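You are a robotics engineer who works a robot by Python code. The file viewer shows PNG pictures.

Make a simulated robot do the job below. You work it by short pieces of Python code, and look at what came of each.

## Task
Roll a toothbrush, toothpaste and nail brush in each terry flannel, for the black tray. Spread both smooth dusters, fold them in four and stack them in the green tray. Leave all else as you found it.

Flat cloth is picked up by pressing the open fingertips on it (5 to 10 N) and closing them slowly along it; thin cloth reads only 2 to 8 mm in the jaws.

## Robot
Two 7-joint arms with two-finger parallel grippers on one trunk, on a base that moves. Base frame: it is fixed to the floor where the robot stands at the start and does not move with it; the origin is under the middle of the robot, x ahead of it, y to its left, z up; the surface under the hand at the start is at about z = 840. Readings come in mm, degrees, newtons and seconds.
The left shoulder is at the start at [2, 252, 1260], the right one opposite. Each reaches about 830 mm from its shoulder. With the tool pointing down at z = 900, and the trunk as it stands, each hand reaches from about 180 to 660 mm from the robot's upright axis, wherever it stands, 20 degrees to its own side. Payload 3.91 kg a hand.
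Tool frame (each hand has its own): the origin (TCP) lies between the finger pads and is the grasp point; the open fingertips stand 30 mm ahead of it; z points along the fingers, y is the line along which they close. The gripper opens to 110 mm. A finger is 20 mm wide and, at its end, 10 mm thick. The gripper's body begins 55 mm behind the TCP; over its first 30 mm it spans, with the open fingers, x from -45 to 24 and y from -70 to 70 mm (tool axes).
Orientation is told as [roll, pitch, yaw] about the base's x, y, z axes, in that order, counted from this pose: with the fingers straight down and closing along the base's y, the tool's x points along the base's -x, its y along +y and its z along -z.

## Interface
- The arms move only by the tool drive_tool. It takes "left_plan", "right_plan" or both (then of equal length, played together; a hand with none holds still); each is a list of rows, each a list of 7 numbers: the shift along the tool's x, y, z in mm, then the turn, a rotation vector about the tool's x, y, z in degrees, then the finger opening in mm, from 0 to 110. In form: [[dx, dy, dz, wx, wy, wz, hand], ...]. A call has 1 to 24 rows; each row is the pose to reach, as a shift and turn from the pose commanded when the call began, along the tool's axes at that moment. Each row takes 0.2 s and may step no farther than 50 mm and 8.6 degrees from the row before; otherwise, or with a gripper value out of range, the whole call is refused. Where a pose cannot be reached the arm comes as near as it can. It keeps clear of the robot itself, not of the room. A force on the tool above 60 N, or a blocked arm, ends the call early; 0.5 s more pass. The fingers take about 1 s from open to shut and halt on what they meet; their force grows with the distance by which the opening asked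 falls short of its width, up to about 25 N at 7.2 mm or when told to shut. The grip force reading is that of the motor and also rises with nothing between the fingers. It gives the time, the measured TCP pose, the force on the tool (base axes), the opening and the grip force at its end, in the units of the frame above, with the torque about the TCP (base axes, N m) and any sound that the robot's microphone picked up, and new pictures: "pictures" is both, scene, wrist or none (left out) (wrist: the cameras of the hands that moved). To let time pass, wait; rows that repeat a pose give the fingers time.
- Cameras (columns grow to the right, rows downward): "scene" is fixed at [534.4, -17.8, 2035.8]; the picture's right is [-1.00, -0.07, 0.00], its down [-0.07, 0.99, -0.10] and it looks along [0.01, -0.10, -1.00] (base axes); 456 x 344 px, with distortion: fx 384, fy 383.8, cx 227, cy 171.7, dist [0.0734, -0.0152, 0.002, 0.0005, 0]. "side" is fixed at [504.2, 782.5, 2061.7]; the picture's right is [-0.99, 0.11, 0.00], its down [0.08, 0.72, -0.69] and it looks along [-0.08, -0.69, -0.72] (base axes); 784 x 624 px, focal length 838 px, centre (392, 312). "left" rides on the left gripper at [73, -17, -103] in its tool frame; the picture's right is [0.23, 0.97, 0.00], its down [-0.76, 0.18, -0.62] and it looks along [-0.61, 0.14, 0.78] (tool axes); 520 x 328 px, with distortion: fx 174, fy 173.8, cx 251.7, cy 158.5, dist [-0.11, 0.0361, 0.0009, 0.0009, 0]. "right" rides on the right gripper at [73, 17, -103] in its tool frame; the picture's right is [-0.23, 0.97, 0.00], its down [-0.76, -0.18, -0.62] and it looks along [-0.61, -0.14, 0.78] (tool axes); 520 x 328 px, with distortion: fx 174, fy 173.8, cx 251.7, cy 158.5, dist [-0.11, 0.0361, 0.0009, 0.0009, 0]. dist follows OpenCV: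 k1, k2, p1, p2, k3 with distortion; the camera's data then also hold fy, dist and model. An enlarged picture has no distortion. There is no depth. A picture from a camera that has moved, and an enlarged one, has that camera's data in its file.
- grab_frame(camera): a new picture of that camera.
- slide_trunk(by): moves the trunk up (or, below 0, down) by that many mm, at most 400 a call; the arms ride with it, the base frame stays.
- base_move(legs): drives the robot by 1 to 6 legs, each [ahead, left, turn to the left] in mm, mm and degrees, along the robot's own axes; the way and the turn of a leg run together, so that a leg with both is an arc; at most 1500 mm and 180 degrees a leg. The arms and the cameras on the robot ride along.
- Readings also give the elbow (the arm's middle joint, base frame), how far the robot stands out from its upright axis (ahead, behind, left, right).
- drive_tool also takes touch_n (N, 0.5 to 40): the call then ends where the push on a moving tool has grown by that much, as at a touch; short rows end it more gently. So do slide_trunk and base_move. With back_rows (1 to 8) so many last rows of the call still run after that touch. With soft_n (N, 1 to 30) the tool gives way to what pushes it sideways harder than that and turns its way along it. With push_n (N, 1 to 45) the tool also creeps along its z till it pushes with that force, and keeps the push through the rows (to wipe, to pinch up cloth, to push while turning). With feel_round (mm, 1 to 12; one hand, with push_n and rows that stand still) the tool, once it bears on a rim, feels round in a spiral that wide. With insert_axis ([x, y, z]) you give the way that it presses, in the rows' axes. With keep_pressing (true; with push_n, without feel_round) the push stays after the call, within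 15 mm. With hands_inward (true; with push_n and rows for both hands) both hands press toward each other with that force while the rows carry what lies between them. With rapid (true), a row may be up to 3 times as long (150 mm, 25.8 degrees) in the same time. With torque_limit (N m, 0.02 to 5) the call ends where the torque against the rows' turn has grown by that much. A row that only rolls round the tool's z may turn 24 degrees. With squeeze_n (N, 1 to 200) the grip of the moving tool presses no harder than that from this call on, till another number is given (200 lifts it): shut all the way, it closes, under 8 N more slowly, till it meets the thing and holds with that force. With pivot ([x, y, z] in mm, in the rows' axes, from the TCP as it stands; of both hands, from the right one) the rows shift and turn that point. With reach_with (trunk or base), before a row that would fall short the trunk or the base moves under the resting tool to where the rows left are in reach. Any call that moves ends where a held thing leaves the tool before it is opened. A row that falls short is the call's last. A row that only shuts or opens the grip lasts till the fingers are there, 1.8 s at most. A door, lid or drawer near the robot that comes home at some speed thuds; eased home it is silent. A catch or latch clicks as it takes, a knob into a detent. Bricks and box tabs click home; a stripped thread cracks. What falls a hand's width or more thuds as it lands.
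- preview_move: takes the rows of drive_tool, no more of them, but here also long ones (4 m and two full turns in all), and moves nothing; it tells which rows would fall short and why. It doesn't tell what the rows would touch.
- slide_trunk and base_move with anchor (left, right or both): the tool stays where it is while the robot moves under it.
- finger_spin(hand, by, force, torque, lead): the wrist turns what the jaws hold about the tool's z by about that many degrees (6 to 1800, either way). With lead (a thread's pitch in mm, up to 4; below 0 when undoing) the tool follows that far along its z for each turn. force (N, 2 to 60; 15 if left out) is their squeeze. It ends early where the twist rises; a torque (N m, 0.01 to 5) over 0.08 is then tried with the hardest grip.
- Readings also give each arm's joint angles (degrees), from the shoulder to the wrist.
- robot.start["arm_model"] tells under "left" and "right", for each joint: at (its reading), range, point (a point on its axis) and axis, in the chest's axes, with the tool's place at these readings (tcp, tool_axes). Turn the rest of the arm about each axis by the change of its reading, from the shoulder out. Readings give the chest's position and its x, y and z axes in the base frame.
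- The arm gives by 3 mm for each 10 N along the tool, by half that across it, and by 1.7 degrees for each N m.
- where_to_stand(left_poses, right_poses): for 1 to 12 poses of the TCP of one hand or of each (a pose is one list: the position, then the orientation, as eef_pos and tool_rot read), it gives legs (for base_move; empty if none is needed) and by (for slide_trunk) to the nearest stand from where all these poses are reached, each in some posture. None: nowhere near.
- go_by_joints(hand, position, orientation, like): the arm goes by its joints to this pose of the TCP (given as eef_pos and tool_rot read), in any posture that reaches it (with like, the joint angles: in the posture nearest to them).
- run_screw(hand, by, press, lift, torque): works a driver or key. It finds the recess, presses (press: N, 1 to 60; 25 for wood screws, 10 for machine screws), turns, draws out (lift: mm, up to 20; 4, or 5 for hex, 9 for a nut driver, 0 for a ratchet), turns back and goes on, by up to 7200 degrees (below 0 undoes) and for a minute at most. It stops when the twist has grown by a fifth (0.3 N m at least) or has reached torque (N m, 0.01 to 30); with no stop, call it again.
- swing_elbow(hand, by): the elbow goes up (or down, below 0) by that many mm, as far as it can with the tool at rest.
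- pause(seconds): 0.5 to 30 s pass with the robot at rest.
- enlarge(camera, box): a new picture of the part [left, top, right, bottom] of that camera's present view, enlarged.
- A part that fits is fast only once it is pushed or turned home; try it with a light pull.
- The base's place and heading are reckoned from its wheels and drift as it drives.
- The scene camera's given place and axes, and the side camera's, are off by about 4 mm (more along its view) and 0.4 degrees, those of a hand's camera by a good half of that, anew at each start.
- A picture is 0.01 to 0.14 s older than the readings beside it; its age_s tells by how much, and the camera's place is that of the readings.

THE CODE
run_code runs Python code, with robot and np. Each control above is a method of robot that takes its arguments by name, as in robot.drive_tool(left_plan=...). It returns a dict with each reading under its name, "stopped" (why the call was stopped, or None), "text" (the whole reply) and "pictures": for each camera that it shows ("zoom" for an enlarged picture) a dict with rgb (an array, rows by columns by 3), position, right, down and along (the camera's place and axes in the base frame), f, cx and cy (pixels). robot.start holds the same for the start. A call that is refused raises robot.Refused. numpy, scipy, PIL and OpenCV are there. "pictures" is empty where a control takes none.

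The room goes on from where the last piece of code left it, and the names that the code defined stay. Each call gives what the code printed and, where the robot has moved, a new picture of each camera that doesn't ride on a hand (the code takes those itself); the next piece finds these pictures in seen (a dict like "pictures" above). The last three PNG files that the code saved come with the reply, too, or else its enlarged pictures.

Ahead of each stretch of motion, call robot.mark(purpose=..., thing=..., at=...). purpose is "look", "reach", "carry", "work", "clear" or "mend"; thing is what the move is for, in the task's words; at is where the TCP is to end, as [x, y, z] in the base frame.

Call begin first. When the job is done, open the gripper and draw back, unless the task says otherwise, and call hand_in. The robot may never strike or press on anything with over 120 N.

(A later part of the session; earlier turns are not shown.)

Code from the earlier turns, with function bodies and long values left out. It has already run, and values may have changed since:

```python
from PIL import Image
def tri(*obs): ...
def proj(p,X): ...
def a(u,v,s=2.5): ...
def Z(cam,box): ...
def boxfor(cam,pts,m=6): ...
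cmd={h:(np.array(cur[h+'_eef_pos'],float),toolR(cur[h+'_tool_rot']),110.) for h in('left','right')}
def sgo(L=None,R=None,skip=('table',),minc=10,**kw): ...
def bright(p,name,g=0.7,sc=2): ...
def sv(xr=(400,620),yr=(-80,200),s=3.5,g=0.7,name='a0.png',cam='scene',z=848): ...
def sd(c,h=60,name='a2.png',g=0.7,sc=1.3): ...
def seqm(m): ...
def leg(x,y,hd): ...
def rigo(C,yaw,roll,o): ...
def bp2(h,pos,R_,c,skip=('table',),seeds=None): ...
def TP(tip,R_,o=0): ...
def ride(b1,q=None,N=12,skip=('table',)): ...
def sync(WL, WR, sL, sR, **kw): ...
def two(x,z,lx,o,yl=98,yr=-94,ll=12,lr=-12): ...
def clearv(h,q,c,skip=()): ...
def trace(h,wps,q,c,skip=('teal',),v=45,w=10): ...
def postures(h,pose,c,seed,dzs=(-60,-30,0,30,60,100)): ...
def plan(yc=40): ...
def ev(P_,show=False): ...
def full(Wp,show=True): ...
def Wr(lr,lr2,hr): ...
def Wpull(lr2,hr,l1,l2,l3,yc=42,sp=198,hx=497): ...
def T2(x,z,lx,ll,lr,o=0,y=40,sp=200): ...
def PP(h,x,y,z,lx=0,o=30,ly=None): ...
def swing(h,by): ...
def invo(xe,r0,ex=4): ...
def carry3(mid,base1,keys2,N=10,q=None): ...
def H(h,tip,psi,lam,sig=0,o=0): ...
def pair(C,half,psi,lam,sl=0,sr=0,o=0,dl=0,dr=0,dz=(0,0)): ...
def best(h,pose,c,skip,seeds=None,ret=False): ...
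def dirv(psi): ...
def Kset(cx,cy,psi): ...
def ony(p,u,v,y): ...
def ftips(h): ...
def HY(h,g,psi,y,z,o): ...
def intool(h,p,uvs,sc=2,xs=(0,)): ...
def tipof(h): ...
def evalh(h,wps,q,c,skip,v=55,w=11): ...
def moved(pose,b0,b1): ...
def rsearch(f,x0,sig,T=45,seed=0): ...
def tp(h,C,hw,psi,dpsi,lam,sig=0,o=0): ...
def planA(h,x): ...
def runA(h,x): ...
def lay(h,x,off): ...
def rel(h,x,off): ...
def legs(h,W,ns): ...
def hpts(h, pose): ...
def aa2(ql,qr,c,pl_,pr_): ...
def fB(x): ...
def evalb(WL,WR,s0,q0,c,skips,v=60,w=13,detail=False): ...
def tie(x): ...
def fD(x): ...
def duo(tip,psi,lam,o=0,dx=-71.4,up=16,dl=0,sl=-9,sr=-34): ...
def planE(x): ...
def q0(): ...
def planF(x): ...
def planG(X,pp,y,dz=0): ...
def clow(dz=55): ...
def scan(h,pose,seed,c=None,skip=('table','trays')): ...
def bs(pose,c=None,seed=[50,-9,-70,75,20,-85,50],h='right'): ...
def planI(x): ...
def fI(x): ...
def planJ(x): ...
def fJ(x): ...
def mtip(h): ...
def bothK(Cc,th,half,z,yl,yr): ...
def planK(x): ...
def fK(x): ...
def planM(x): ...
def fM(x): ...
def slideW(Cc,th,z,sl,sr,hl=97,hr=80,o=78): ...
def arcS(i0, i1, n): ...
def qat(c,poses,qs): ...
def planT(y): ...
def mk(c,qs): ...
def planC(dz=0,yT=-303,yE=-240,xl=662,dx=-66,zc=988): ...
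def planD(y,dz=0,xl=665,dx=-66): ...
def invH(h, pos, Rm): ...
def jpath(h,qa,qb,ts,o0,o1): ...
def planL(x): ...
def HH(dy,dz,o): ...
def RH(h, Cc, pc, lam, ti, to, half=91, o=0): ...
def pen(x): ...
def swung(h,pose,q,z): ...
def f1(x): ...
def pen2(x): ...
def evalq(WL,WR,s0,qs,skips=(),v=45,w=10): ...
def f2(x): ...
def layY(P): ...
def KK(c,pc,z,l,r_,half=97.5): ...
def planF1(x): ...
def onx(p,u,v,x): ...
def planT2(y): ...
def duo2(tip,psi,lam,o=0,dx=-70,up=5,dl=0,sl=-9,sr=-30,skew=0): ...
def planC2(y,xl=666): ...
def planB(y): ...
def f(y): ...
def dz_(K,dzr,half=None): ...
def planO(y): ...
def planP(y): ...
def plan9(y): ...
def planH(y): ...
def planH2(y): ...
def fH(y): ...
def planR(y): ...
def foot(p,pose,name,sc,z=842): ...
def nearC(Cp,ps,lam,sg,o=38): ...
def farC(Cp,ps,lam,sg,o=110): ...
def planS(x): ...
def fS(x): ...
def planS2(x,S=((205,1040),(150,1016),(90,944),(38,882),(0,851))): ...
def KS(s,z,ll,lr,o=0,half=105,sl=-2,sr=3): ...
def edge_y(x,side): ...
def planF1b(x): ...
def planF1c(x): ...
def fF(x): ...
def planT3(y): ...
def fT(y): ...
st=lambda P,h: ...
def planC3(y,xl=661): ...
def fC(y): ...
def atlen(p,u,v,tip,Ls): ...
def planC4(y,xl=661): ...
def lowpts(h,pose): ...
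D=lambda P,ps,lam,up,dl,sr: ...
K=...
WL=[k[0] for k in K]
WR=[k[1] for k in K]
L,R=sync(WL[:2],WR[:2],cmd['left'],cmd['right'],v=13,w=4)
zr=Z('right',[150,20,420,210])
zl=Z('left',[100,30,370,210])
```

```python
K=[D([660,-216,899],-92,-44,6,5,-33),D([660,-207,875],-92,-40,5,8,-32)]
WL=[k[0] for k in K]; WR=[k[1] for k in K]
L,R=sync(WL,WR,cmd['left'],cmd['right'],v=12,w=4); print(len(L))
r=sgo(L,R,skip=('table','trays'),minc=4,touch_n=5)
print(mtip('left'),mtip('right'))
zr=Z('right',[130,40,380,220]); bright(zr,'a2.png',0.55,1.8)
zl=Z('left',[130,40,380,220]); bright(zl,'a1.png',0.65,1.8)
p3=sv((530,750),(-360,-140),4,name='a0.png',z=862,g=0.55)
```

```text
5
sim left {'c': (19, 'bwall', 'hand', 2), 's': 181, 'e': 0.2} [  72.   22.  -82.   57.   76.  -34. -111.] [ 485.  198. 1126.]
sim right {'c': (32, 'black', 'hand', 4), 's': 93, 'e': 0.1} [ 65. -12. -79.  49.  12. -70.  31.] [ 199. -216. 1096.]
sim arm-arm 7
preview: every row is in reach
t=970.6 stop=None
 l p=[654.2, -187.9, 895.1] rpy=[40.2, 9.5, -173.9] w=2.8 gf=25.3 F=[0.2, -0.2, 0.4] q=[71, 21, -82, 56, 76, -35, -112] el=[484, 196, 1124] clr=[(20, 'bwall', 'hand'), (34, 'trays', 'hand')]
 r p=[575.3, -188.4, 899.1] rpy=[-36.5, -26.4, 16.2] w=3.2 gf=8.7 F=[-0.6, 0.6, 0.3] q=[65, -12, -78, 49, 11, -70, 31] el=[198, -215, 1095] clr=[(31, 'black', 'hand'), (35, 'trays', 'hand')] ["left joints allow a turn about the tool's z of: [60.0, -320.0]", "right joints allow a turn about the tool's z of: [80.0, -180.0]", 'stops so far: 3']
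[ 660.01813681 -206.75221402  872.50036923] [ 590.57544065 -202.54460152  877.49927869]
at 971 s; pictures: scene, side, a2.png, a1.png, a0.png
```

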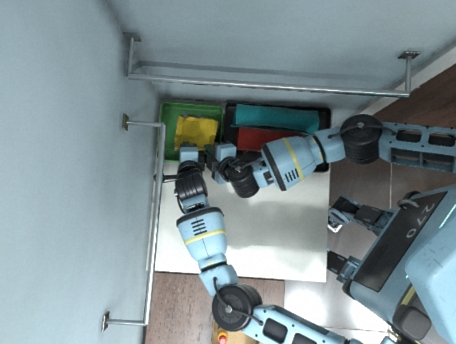

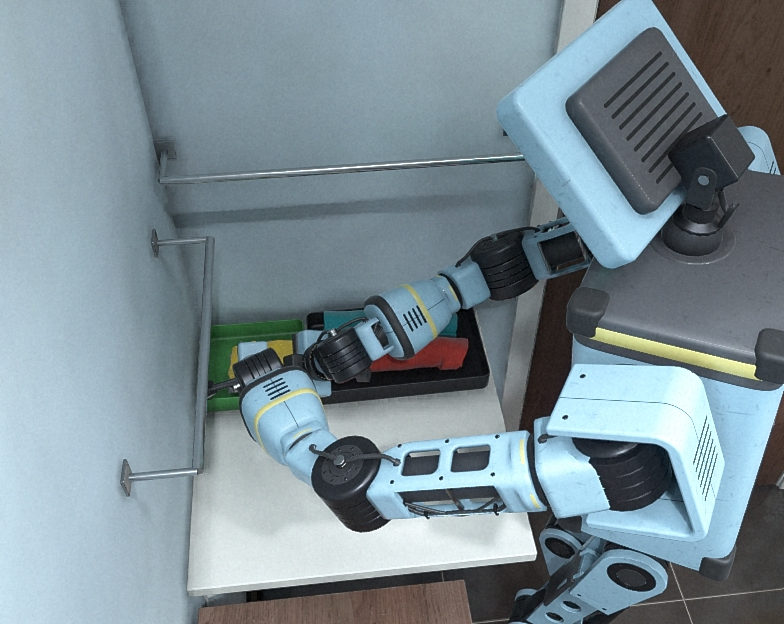

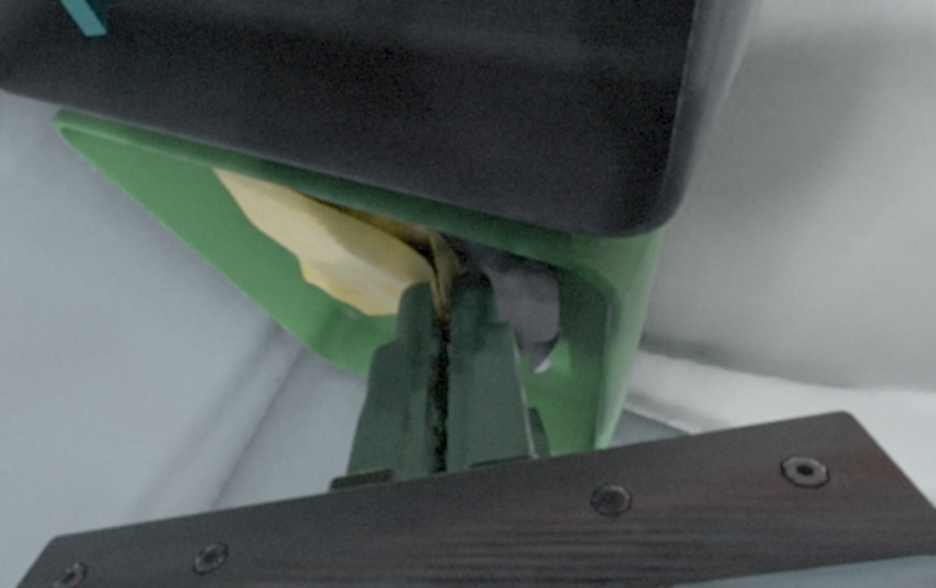

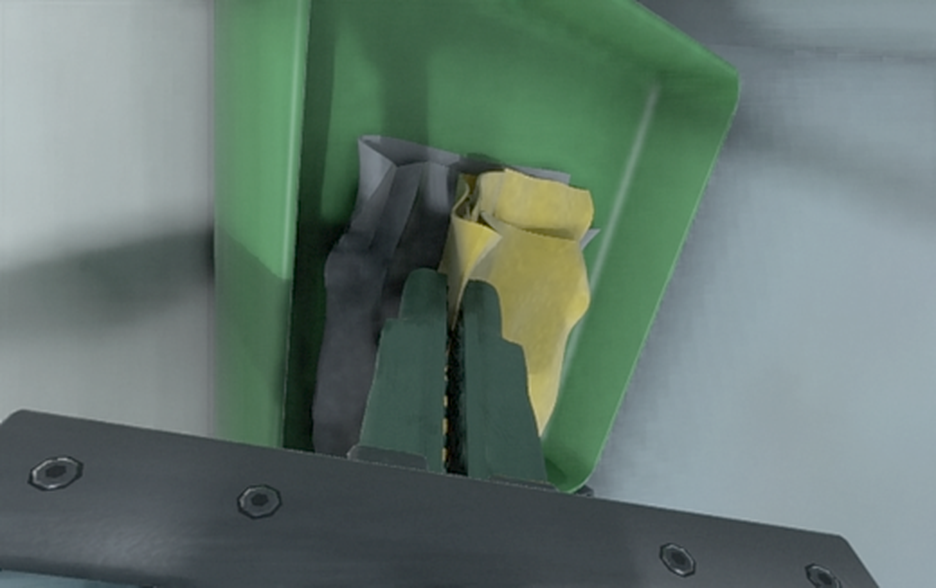

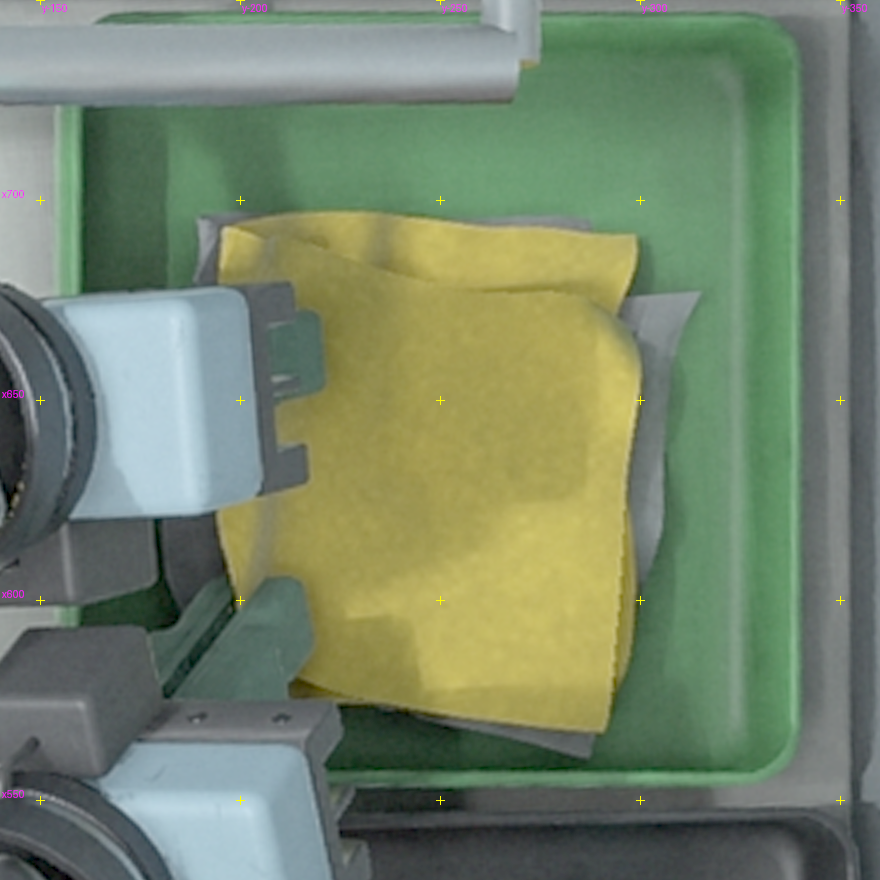

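```python
cl,cr=cmd['left'],cmd['right']
sh=lambda c,dv,o:(c[0]+np.array(dv,float),c[1],o)
seq=[([0,0,0],17),([0,13,3],17),([-2,24,24],17),([-16,48,62],22)]
WL=[sh(cl,dv,o) for dv,o in seq]; WR=[sh(cr,[dv[0]*1.3,dv[1],dv[2]],o) for dv,o in seq]
o,q=evalb(WL,WR,cmd,q0(),None,('table','trays'),v=45,w=10,detail=True)
for k in(1,2): print(k,lowpts('left',WL[k]),'\n  ',lowpts('right',WR[k]))
L=legs('left',WL,[2,2,2,2]); R=legs('right',WR,[2,2,2,2])
robot.mark(purpose='clear',thing='yellow duster',at=[float(v) for v in WL[-1][0]])
r=sgo(L,R,skip=('table','trays'),minc=4)
zr=Z('right',[130,20,380,200]); bright(zr,'a2.png',0.55,1.8)
zl=Z('left',[150,60,380,220]); bright(zl,'a1.png',0.65,1.8)
p3=sv((530,750),(-360,-140),4,name='a0.png',z=860,g=0.55)
```

```text
0 (35, 'bwall hand') (19, 'j2') 33 [71, 22, -82, 57, 75, -34, -112] [65, -12, -78, 49, 11, -70, 31] [198, -215, 1095]
1 (35, 'bwall hand') (11, 'j2') 33 [71, 24, -82, 61, 74, -35, -110] [65, -13, -79, 49, 11, -72, 31] [200, -208, 1096]
2 (37, 'bwall hand') (14, 'j2') 34 [73, 28, -82, 67, 73, -36, -106] [66, -13, -78, 53, 11, -76, 31] [202, -212, 1100]
3 (44, 'bwall hand') (20, 'j2') 36 [75, 35, -82, 79, 69, -40, -98] [67, -11, -77, 64, 12, -85, 32] [201, -223, 1103]
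1 [[651, -181, 864], [670, -179, 868], [640, -148, 887], [650, -209, 888], [601, -91, 889]] 
   [[583, -175, 868], [600, -170, 877], [582, -207, 887], [560, -149, 890], [529, -95, 895]]
2 [[649, -170, 885], [668, -168, 889], [638, -137, 908], [648, -198, 909], [599, -80, 910]] 
   [[581, -164, 889], [598, -159, 898], [579, -196, 908], [558, -138, 911], [526, -84, 916]]
sim left {'c': (20, 'bwall', 'hand', 0), 's': 181, 'e': 0.3} [ 75.  35. -82.  79.  69. -40. -98.] [ 506.  269. 1154.]
sim right {'c': (32, 'black', 'hand', 0), 's': 93, 'e': 0.2} [ 71. -10. -83.  64.  18. -84.  36.] [ 207. -230. 1119.]
sim arm-arm 7
preview: every row is in reach
t=973.4 stop=None
 l p=[638.8, -139.9, 957.4] rpy=[40.3, 9.6, -173.8] w=20.2 gf=0.1 F=[0.1, -0.4, 0.0] q=[75, 35, -83, 79, 69, -40, -98] el=[507, 268, 1156] clr=[(35, 'bwall', 'hand'), (52, 'brail', 'fore')]
 r p=[554.7, -140.7, 960.9] rpy=[-36.4, -26.5, 16.2] w=20.5 gf=0.1 F=[-0.3, 0.5, 0.2] q=[68, -11, -78, 64, 13, -85, 33] el=[202, -224, 1106] clr=[(56, 'frame', 'up'), (73, 'rwall', 'up')] ["left joints allow a turn about the tool's z of: [80.0, -310.0]", "right joints allow a turn about the tool's z of: [70.0, -180.0]", 'stops so far: 3']
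at 973 s; pictures: scene, side, a2.png, a1.png, a0.png
```

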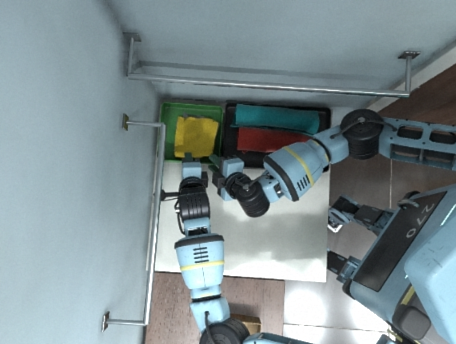

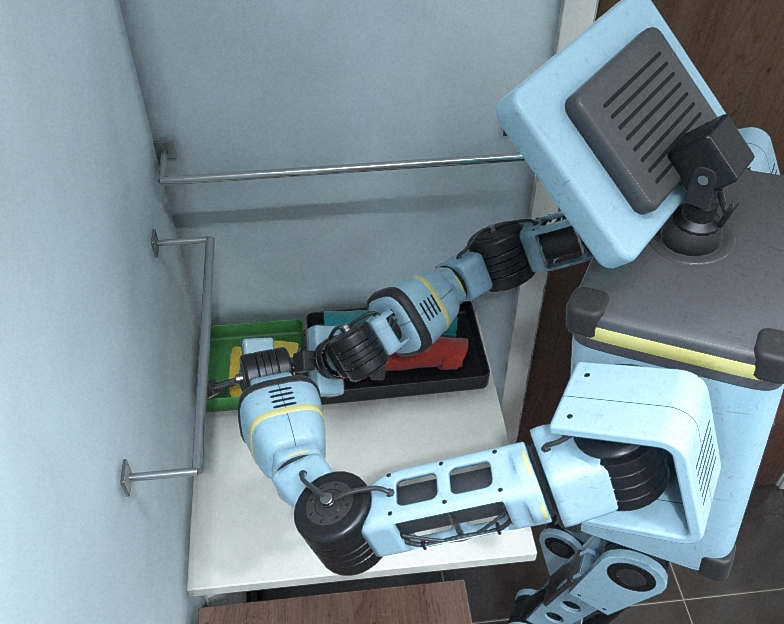

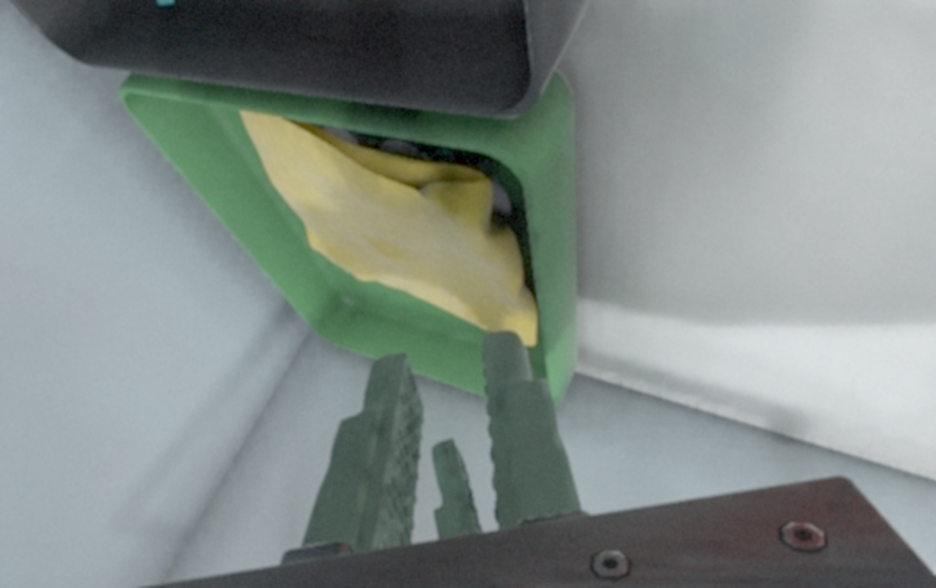

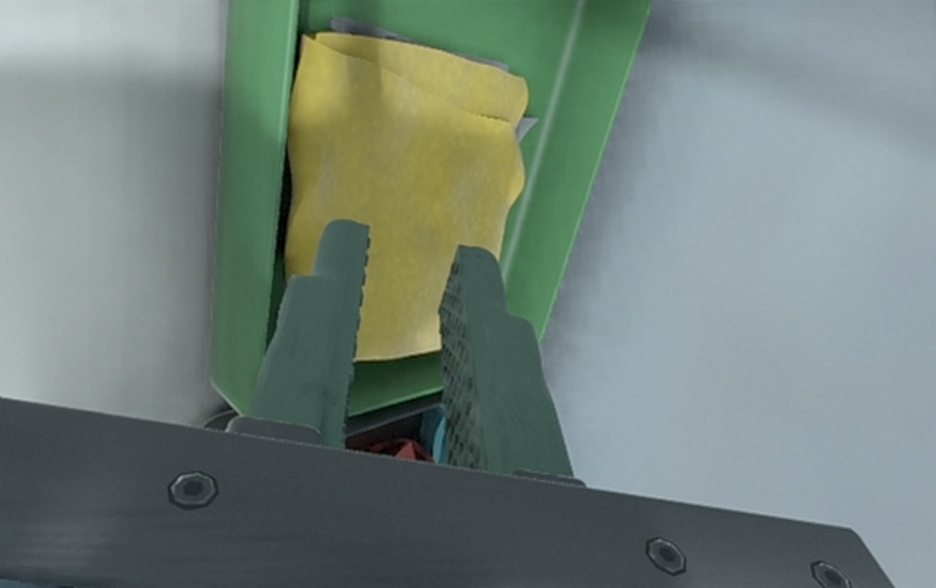

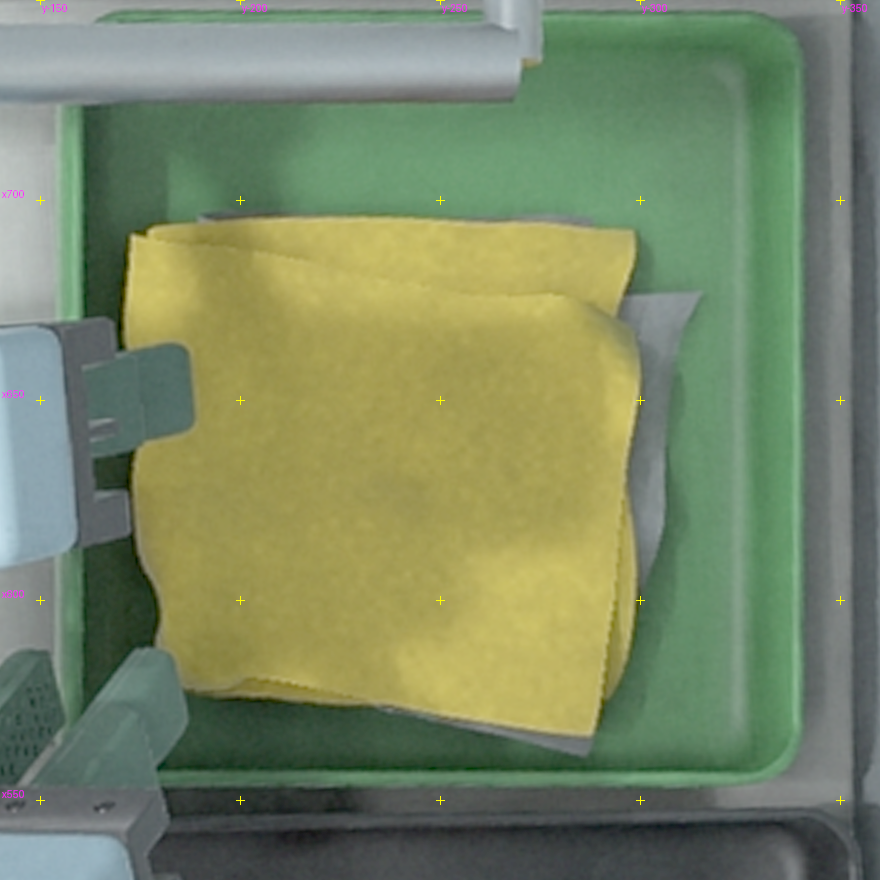

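```python
def planE(y):
    WL=[H('left',[610,-50,975],-82,-28,-10,50),H('left',[540+y[0],110+y[1],1000],-45+y[2],-15+y[3],-4,85)]
    WR=[H('right',[530+y[4],-95+y[5],965],-78+y[6],-24+y[7],-26+y[8],50),H('right',[455+y[9],-20+y[10],985],-55+y[11],-8+y[12],-16+y[13],85)]
    return WL,WR
Q0=q0()
o,q=evalb(*planE(np.zeros(14)),cmd,Q0,None,(),v=45,w=10,detail=True)
def fE(y):
    o,q=evalb(*planE(y),cmd,Q0,None,(),v=60,w=14)
    m=np.minimum(o,36); m[0,1]=min(m[0,1]+10,36)
    return m.min()+0.2*m.mean()-0.002*(y**2).sum()
yE=rsearch(fE,np.zeros(14),[10,10,6,6,8,8,5,5,4,10,10,6,5,4],T=20); print(yE.round(1))
o,q=evalb(*planE(yE),cmd,Q0,None,(),v=45,w=10,detail=True)
```

```text
0 (47, 'brail wrist') (35, 'j2') 40 [81, 50, -84, 103, 64, -59, -79] [67, -7, -75, 80, 23, -91, 26] [194, -243, 1101]
1 (54, 'err') (37, 'frame up') 58 [82, 69, -83, 129, 68, -81, -41] [65, -7, -69, 91, 44, -99, 13] [190, -245, 1095]
evals 220 score 43.2
[0. 0. 0. 0. 0. 0. 0. 0. 0. 0. 0. 0. 0. 0.]
0 (47, 'brail wrist') (35, 'j2') 40 [81, 50, -84, 103, 64, -59, -79] [67, -7, -75, 80, 23, -91, 26] [194, -243, 1101]
1 (54, 'err') (37, 'frame up') 58 [82, 69, -83, 129, 68, -81, -41] [65, -7, -69, 91, 44, -99, 13] [190, -245, 1095]
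at 973 s; pictures: none, as the robot has not moved
```

```python
WL,WR=planE(yE)
L,R=sync(WL,WR,cmd['left'],cmd['right'],v=36,w=7); print(len(L))
robot.mark(purpose='clear',thing='dusters in the green tray',at=[float(v) for v in WL[-1][0]])
r=sgo(L,R,skip=())
p=sd([632,-240,860],h=105,name='a1.png',g=0.7,sc=1.2)
p3=sv((200,760),(-370,-130),2.0,name='a0.png',z=865,g=0.6)
p2_=sd([390,-260,865],h=165,name='a2.png',g=0.7,sc=1.2)
```

```text
10
sim left {'c': (42, 'brail', 'wrist', 2), 's': 212, 'e': 0} [ 82.  69. -82. 129.  68. -81. -41.] [ 473.  447. 1225.]
sim right {'c': (32, 'frame', 'up', 5), 's': 101, 'e': 0} [ 65.  -7. -69.  91.  44. -99.  13.] [ 190. -245. 1095.]
sim arm-arm 14
preview: every row is in reach
t=975.9 stop=None
 l p=[532.6, 113.7, 1028.5] rpy=[14.9, 3.8, -133.8] w=85.2 gf=0.1 F=[0.0, -0.5, 0.3] q=[82, 68, -82, 128, 68, -82, -40] el=[474, 446, 1223] clr=[(103, 'brail', 'fore'), (179, 'bwall', 'hand')]
 r p=[447.0, -21.7, 1013.8] rpy=[-8.0, -15.6, 37.0] w=84.8 gf=0.1 F=[-0.4, 0.2, 0.1] q=[65, -7, -68, 90, 44, -99, 12] el=[191, -244, 1095] clr=[(36, 'frame', 'up'), (54, 'rwall', 'up')] ["left joints allow a turn about the tool's z of: [130.0, -210.0]", "right joints allow a turn about the tool's z of: [70.0, -200.0]", 'stops so far: 3']
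at 976 s; pictures: scene, side, a1.png, a0.png, a2.png
```

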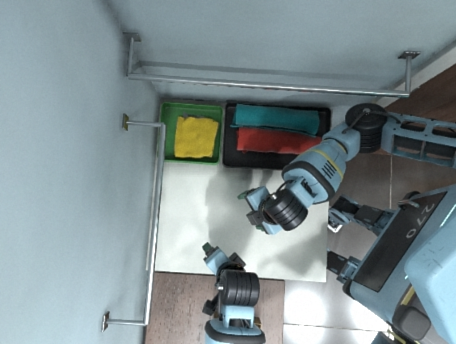

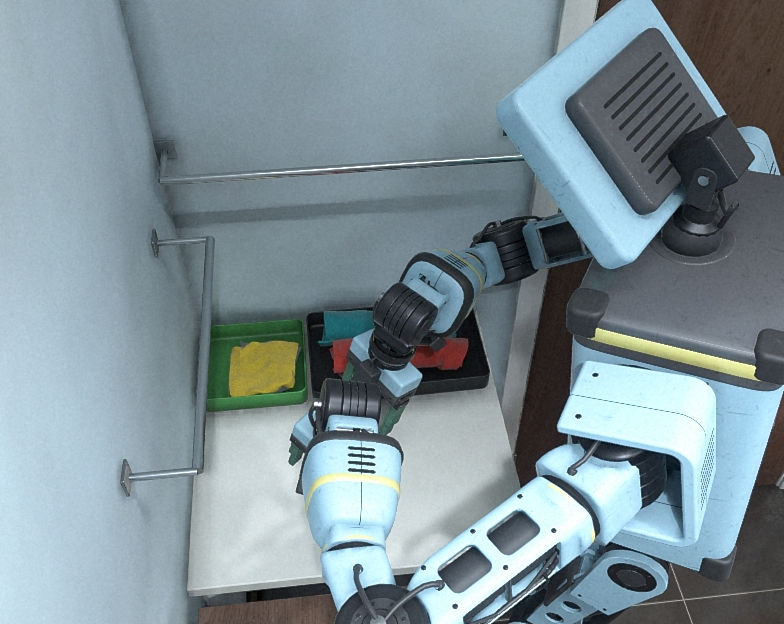

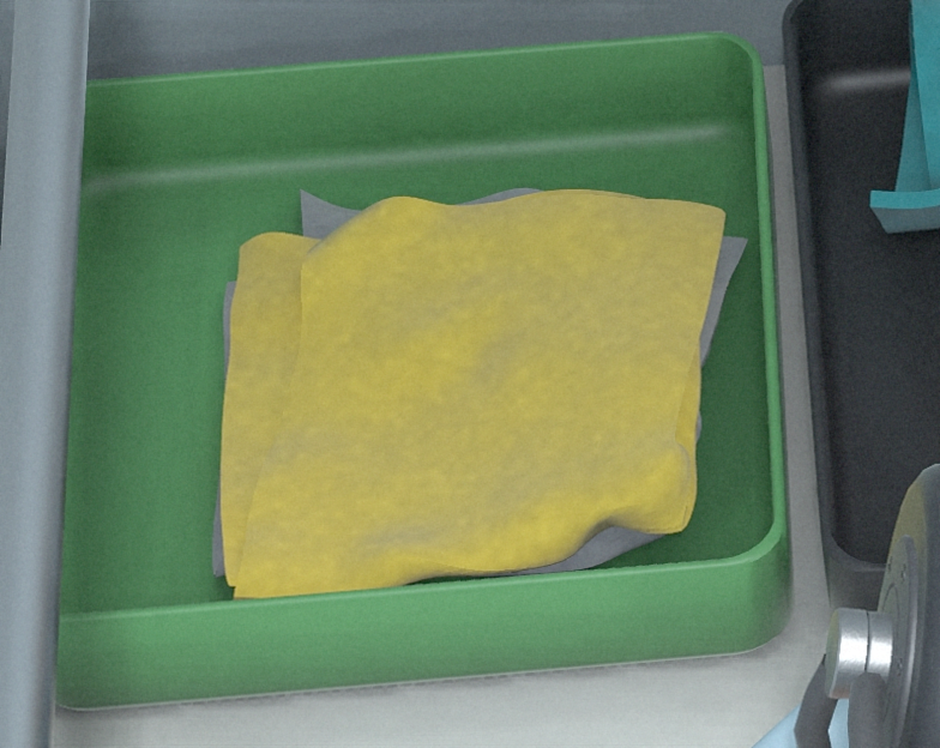

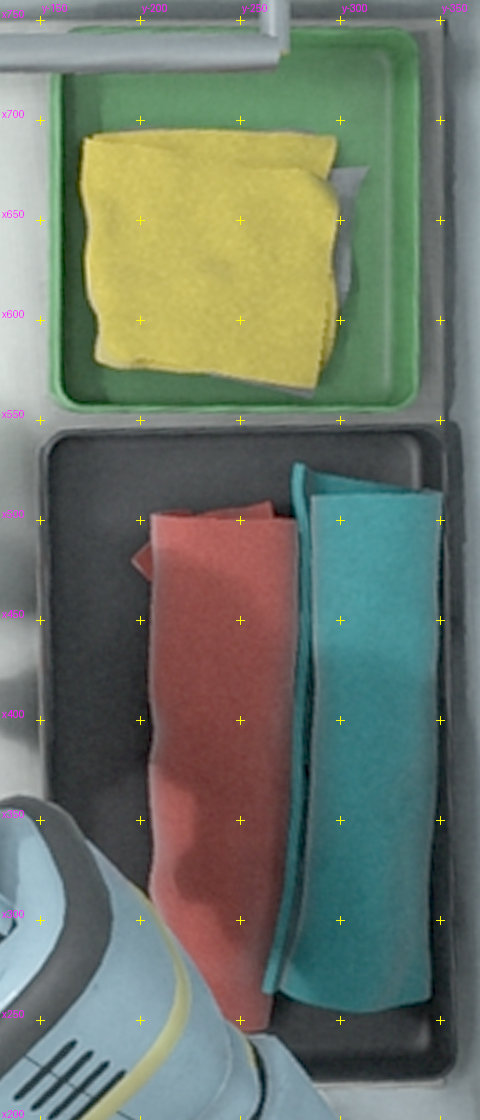

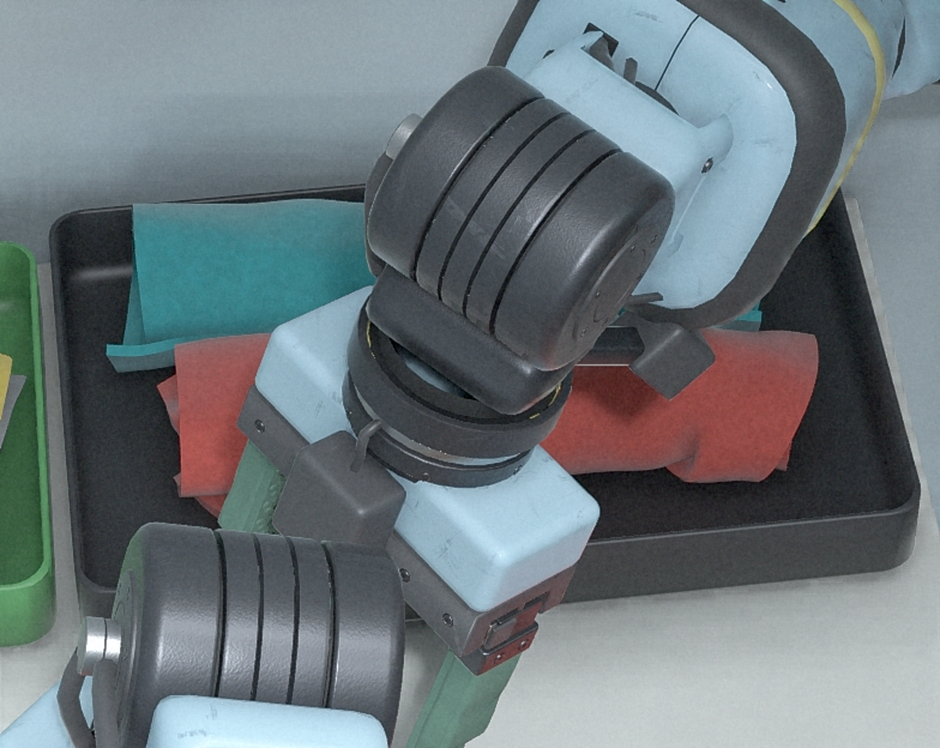

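```python
s0=robot.start['pictures']; print(s0.keys())
now=robot.grab_frame(camera='scene')['pictures']['scene']
A0=s0['scene']['rgb']; im=np.hstack([A0,now['rgb']]); Image.fromarray((255*(im/255.)**0.8).astype(np.uint8)).resize((1596,602),Image.LANCZOS).save('a0.png')
pz=Z('scene',boxfor('scene',[[750,-150,860],[540,-345,860],[750,-345,860],[540,-150,860]])); bright(pz,'a1.png',0.6,2)
pl=robot.grab_frame(camera='left')['pictures']['left']; pr=robot.grab_frame(camera='right')['pictures']['right']
im=np.vstack([pl['rgb'],pr['rgb']]); Image.fromarray((255*(im/255.)**0.7).astype(np.uint8)).resize((936,1180),Image.LANCZOS).save('a2.png')
for n,(u,v),P_ in [('near-far corner',(725,209),(566,-289)),('lump',(668,452),(588,-192)),('fold far',(235,597),(691,-173)),('hem corner',(240,246),(692,-299)),('curl',(398,198),(658,-299))]:
    uv=proj(pz,np.array([[P_[0],P_[1],860.]]))[0]; print(n,tri((p,*a(u,v,1.2)),(pz,*uv)))
```

```text
dict_keys(['scene', 'right', 'left', 'side'])
near-far corner (array([ 566.1, -289.7,  856.5]), [0.0, 0.0])
lump (array([ 584.2, -188.8,  881.6]), [2.7, 2.7])
fold far (array([ 690.9, -173.1,  859. ]), [0.3, 0.3])
hem corner (array([ 694.4, -303.1,  842.7]), [0.0, 0.0])
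curl (array([ 654.3, -298.5,  861.8]), [3.6, 3.6])
at 976 s; pictures: a0.png, a1.png, a2.png
```

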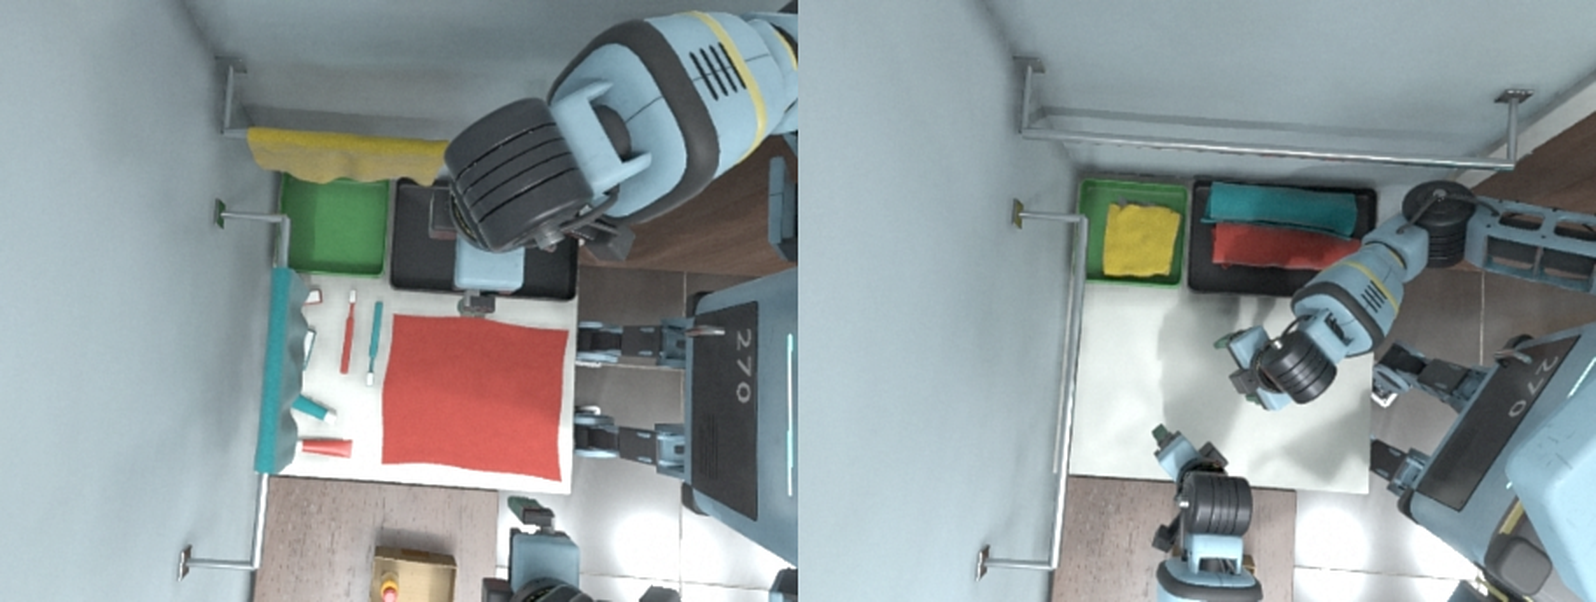

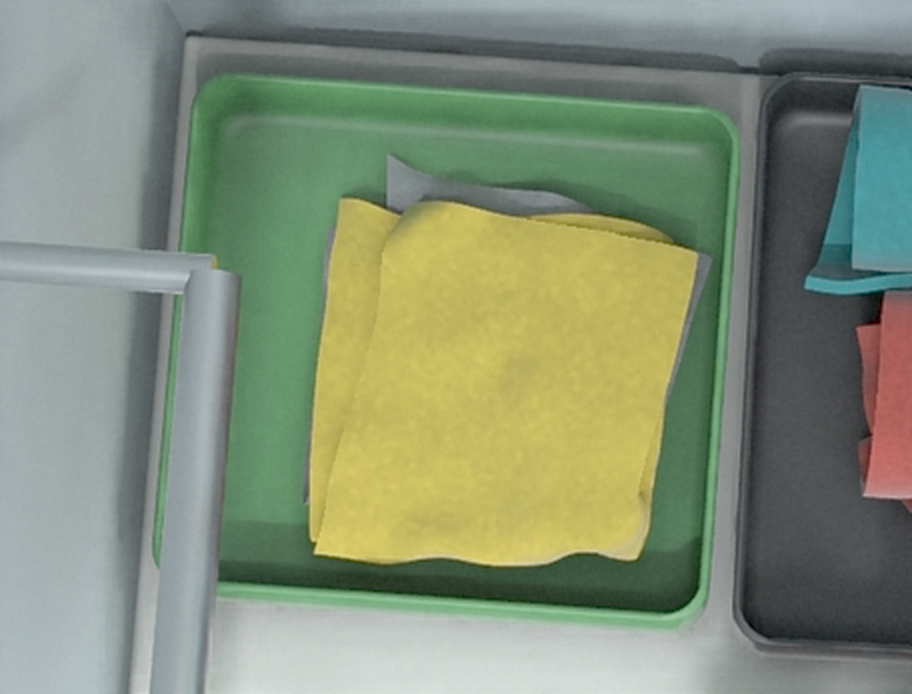

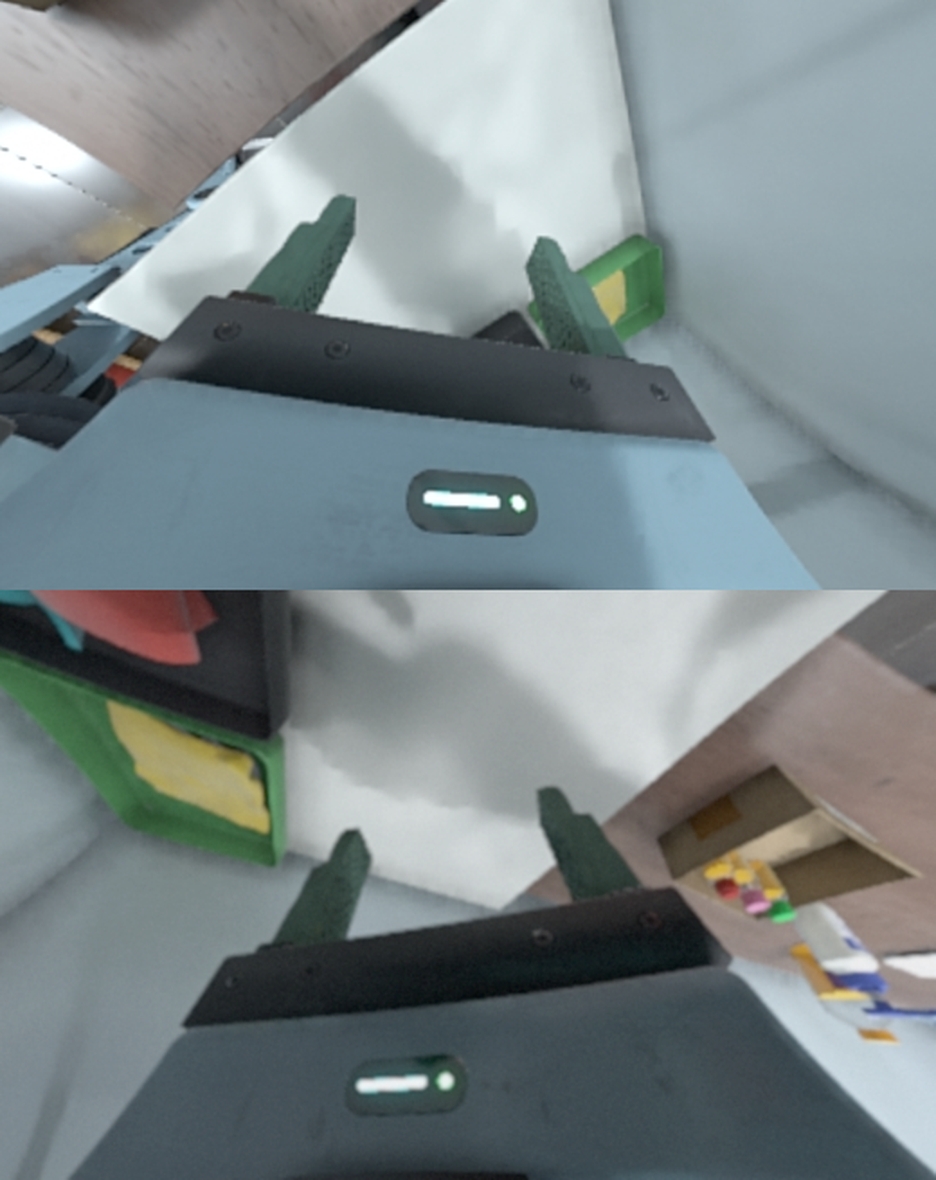

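Request:
hand_in()

```text
Handed in.
```

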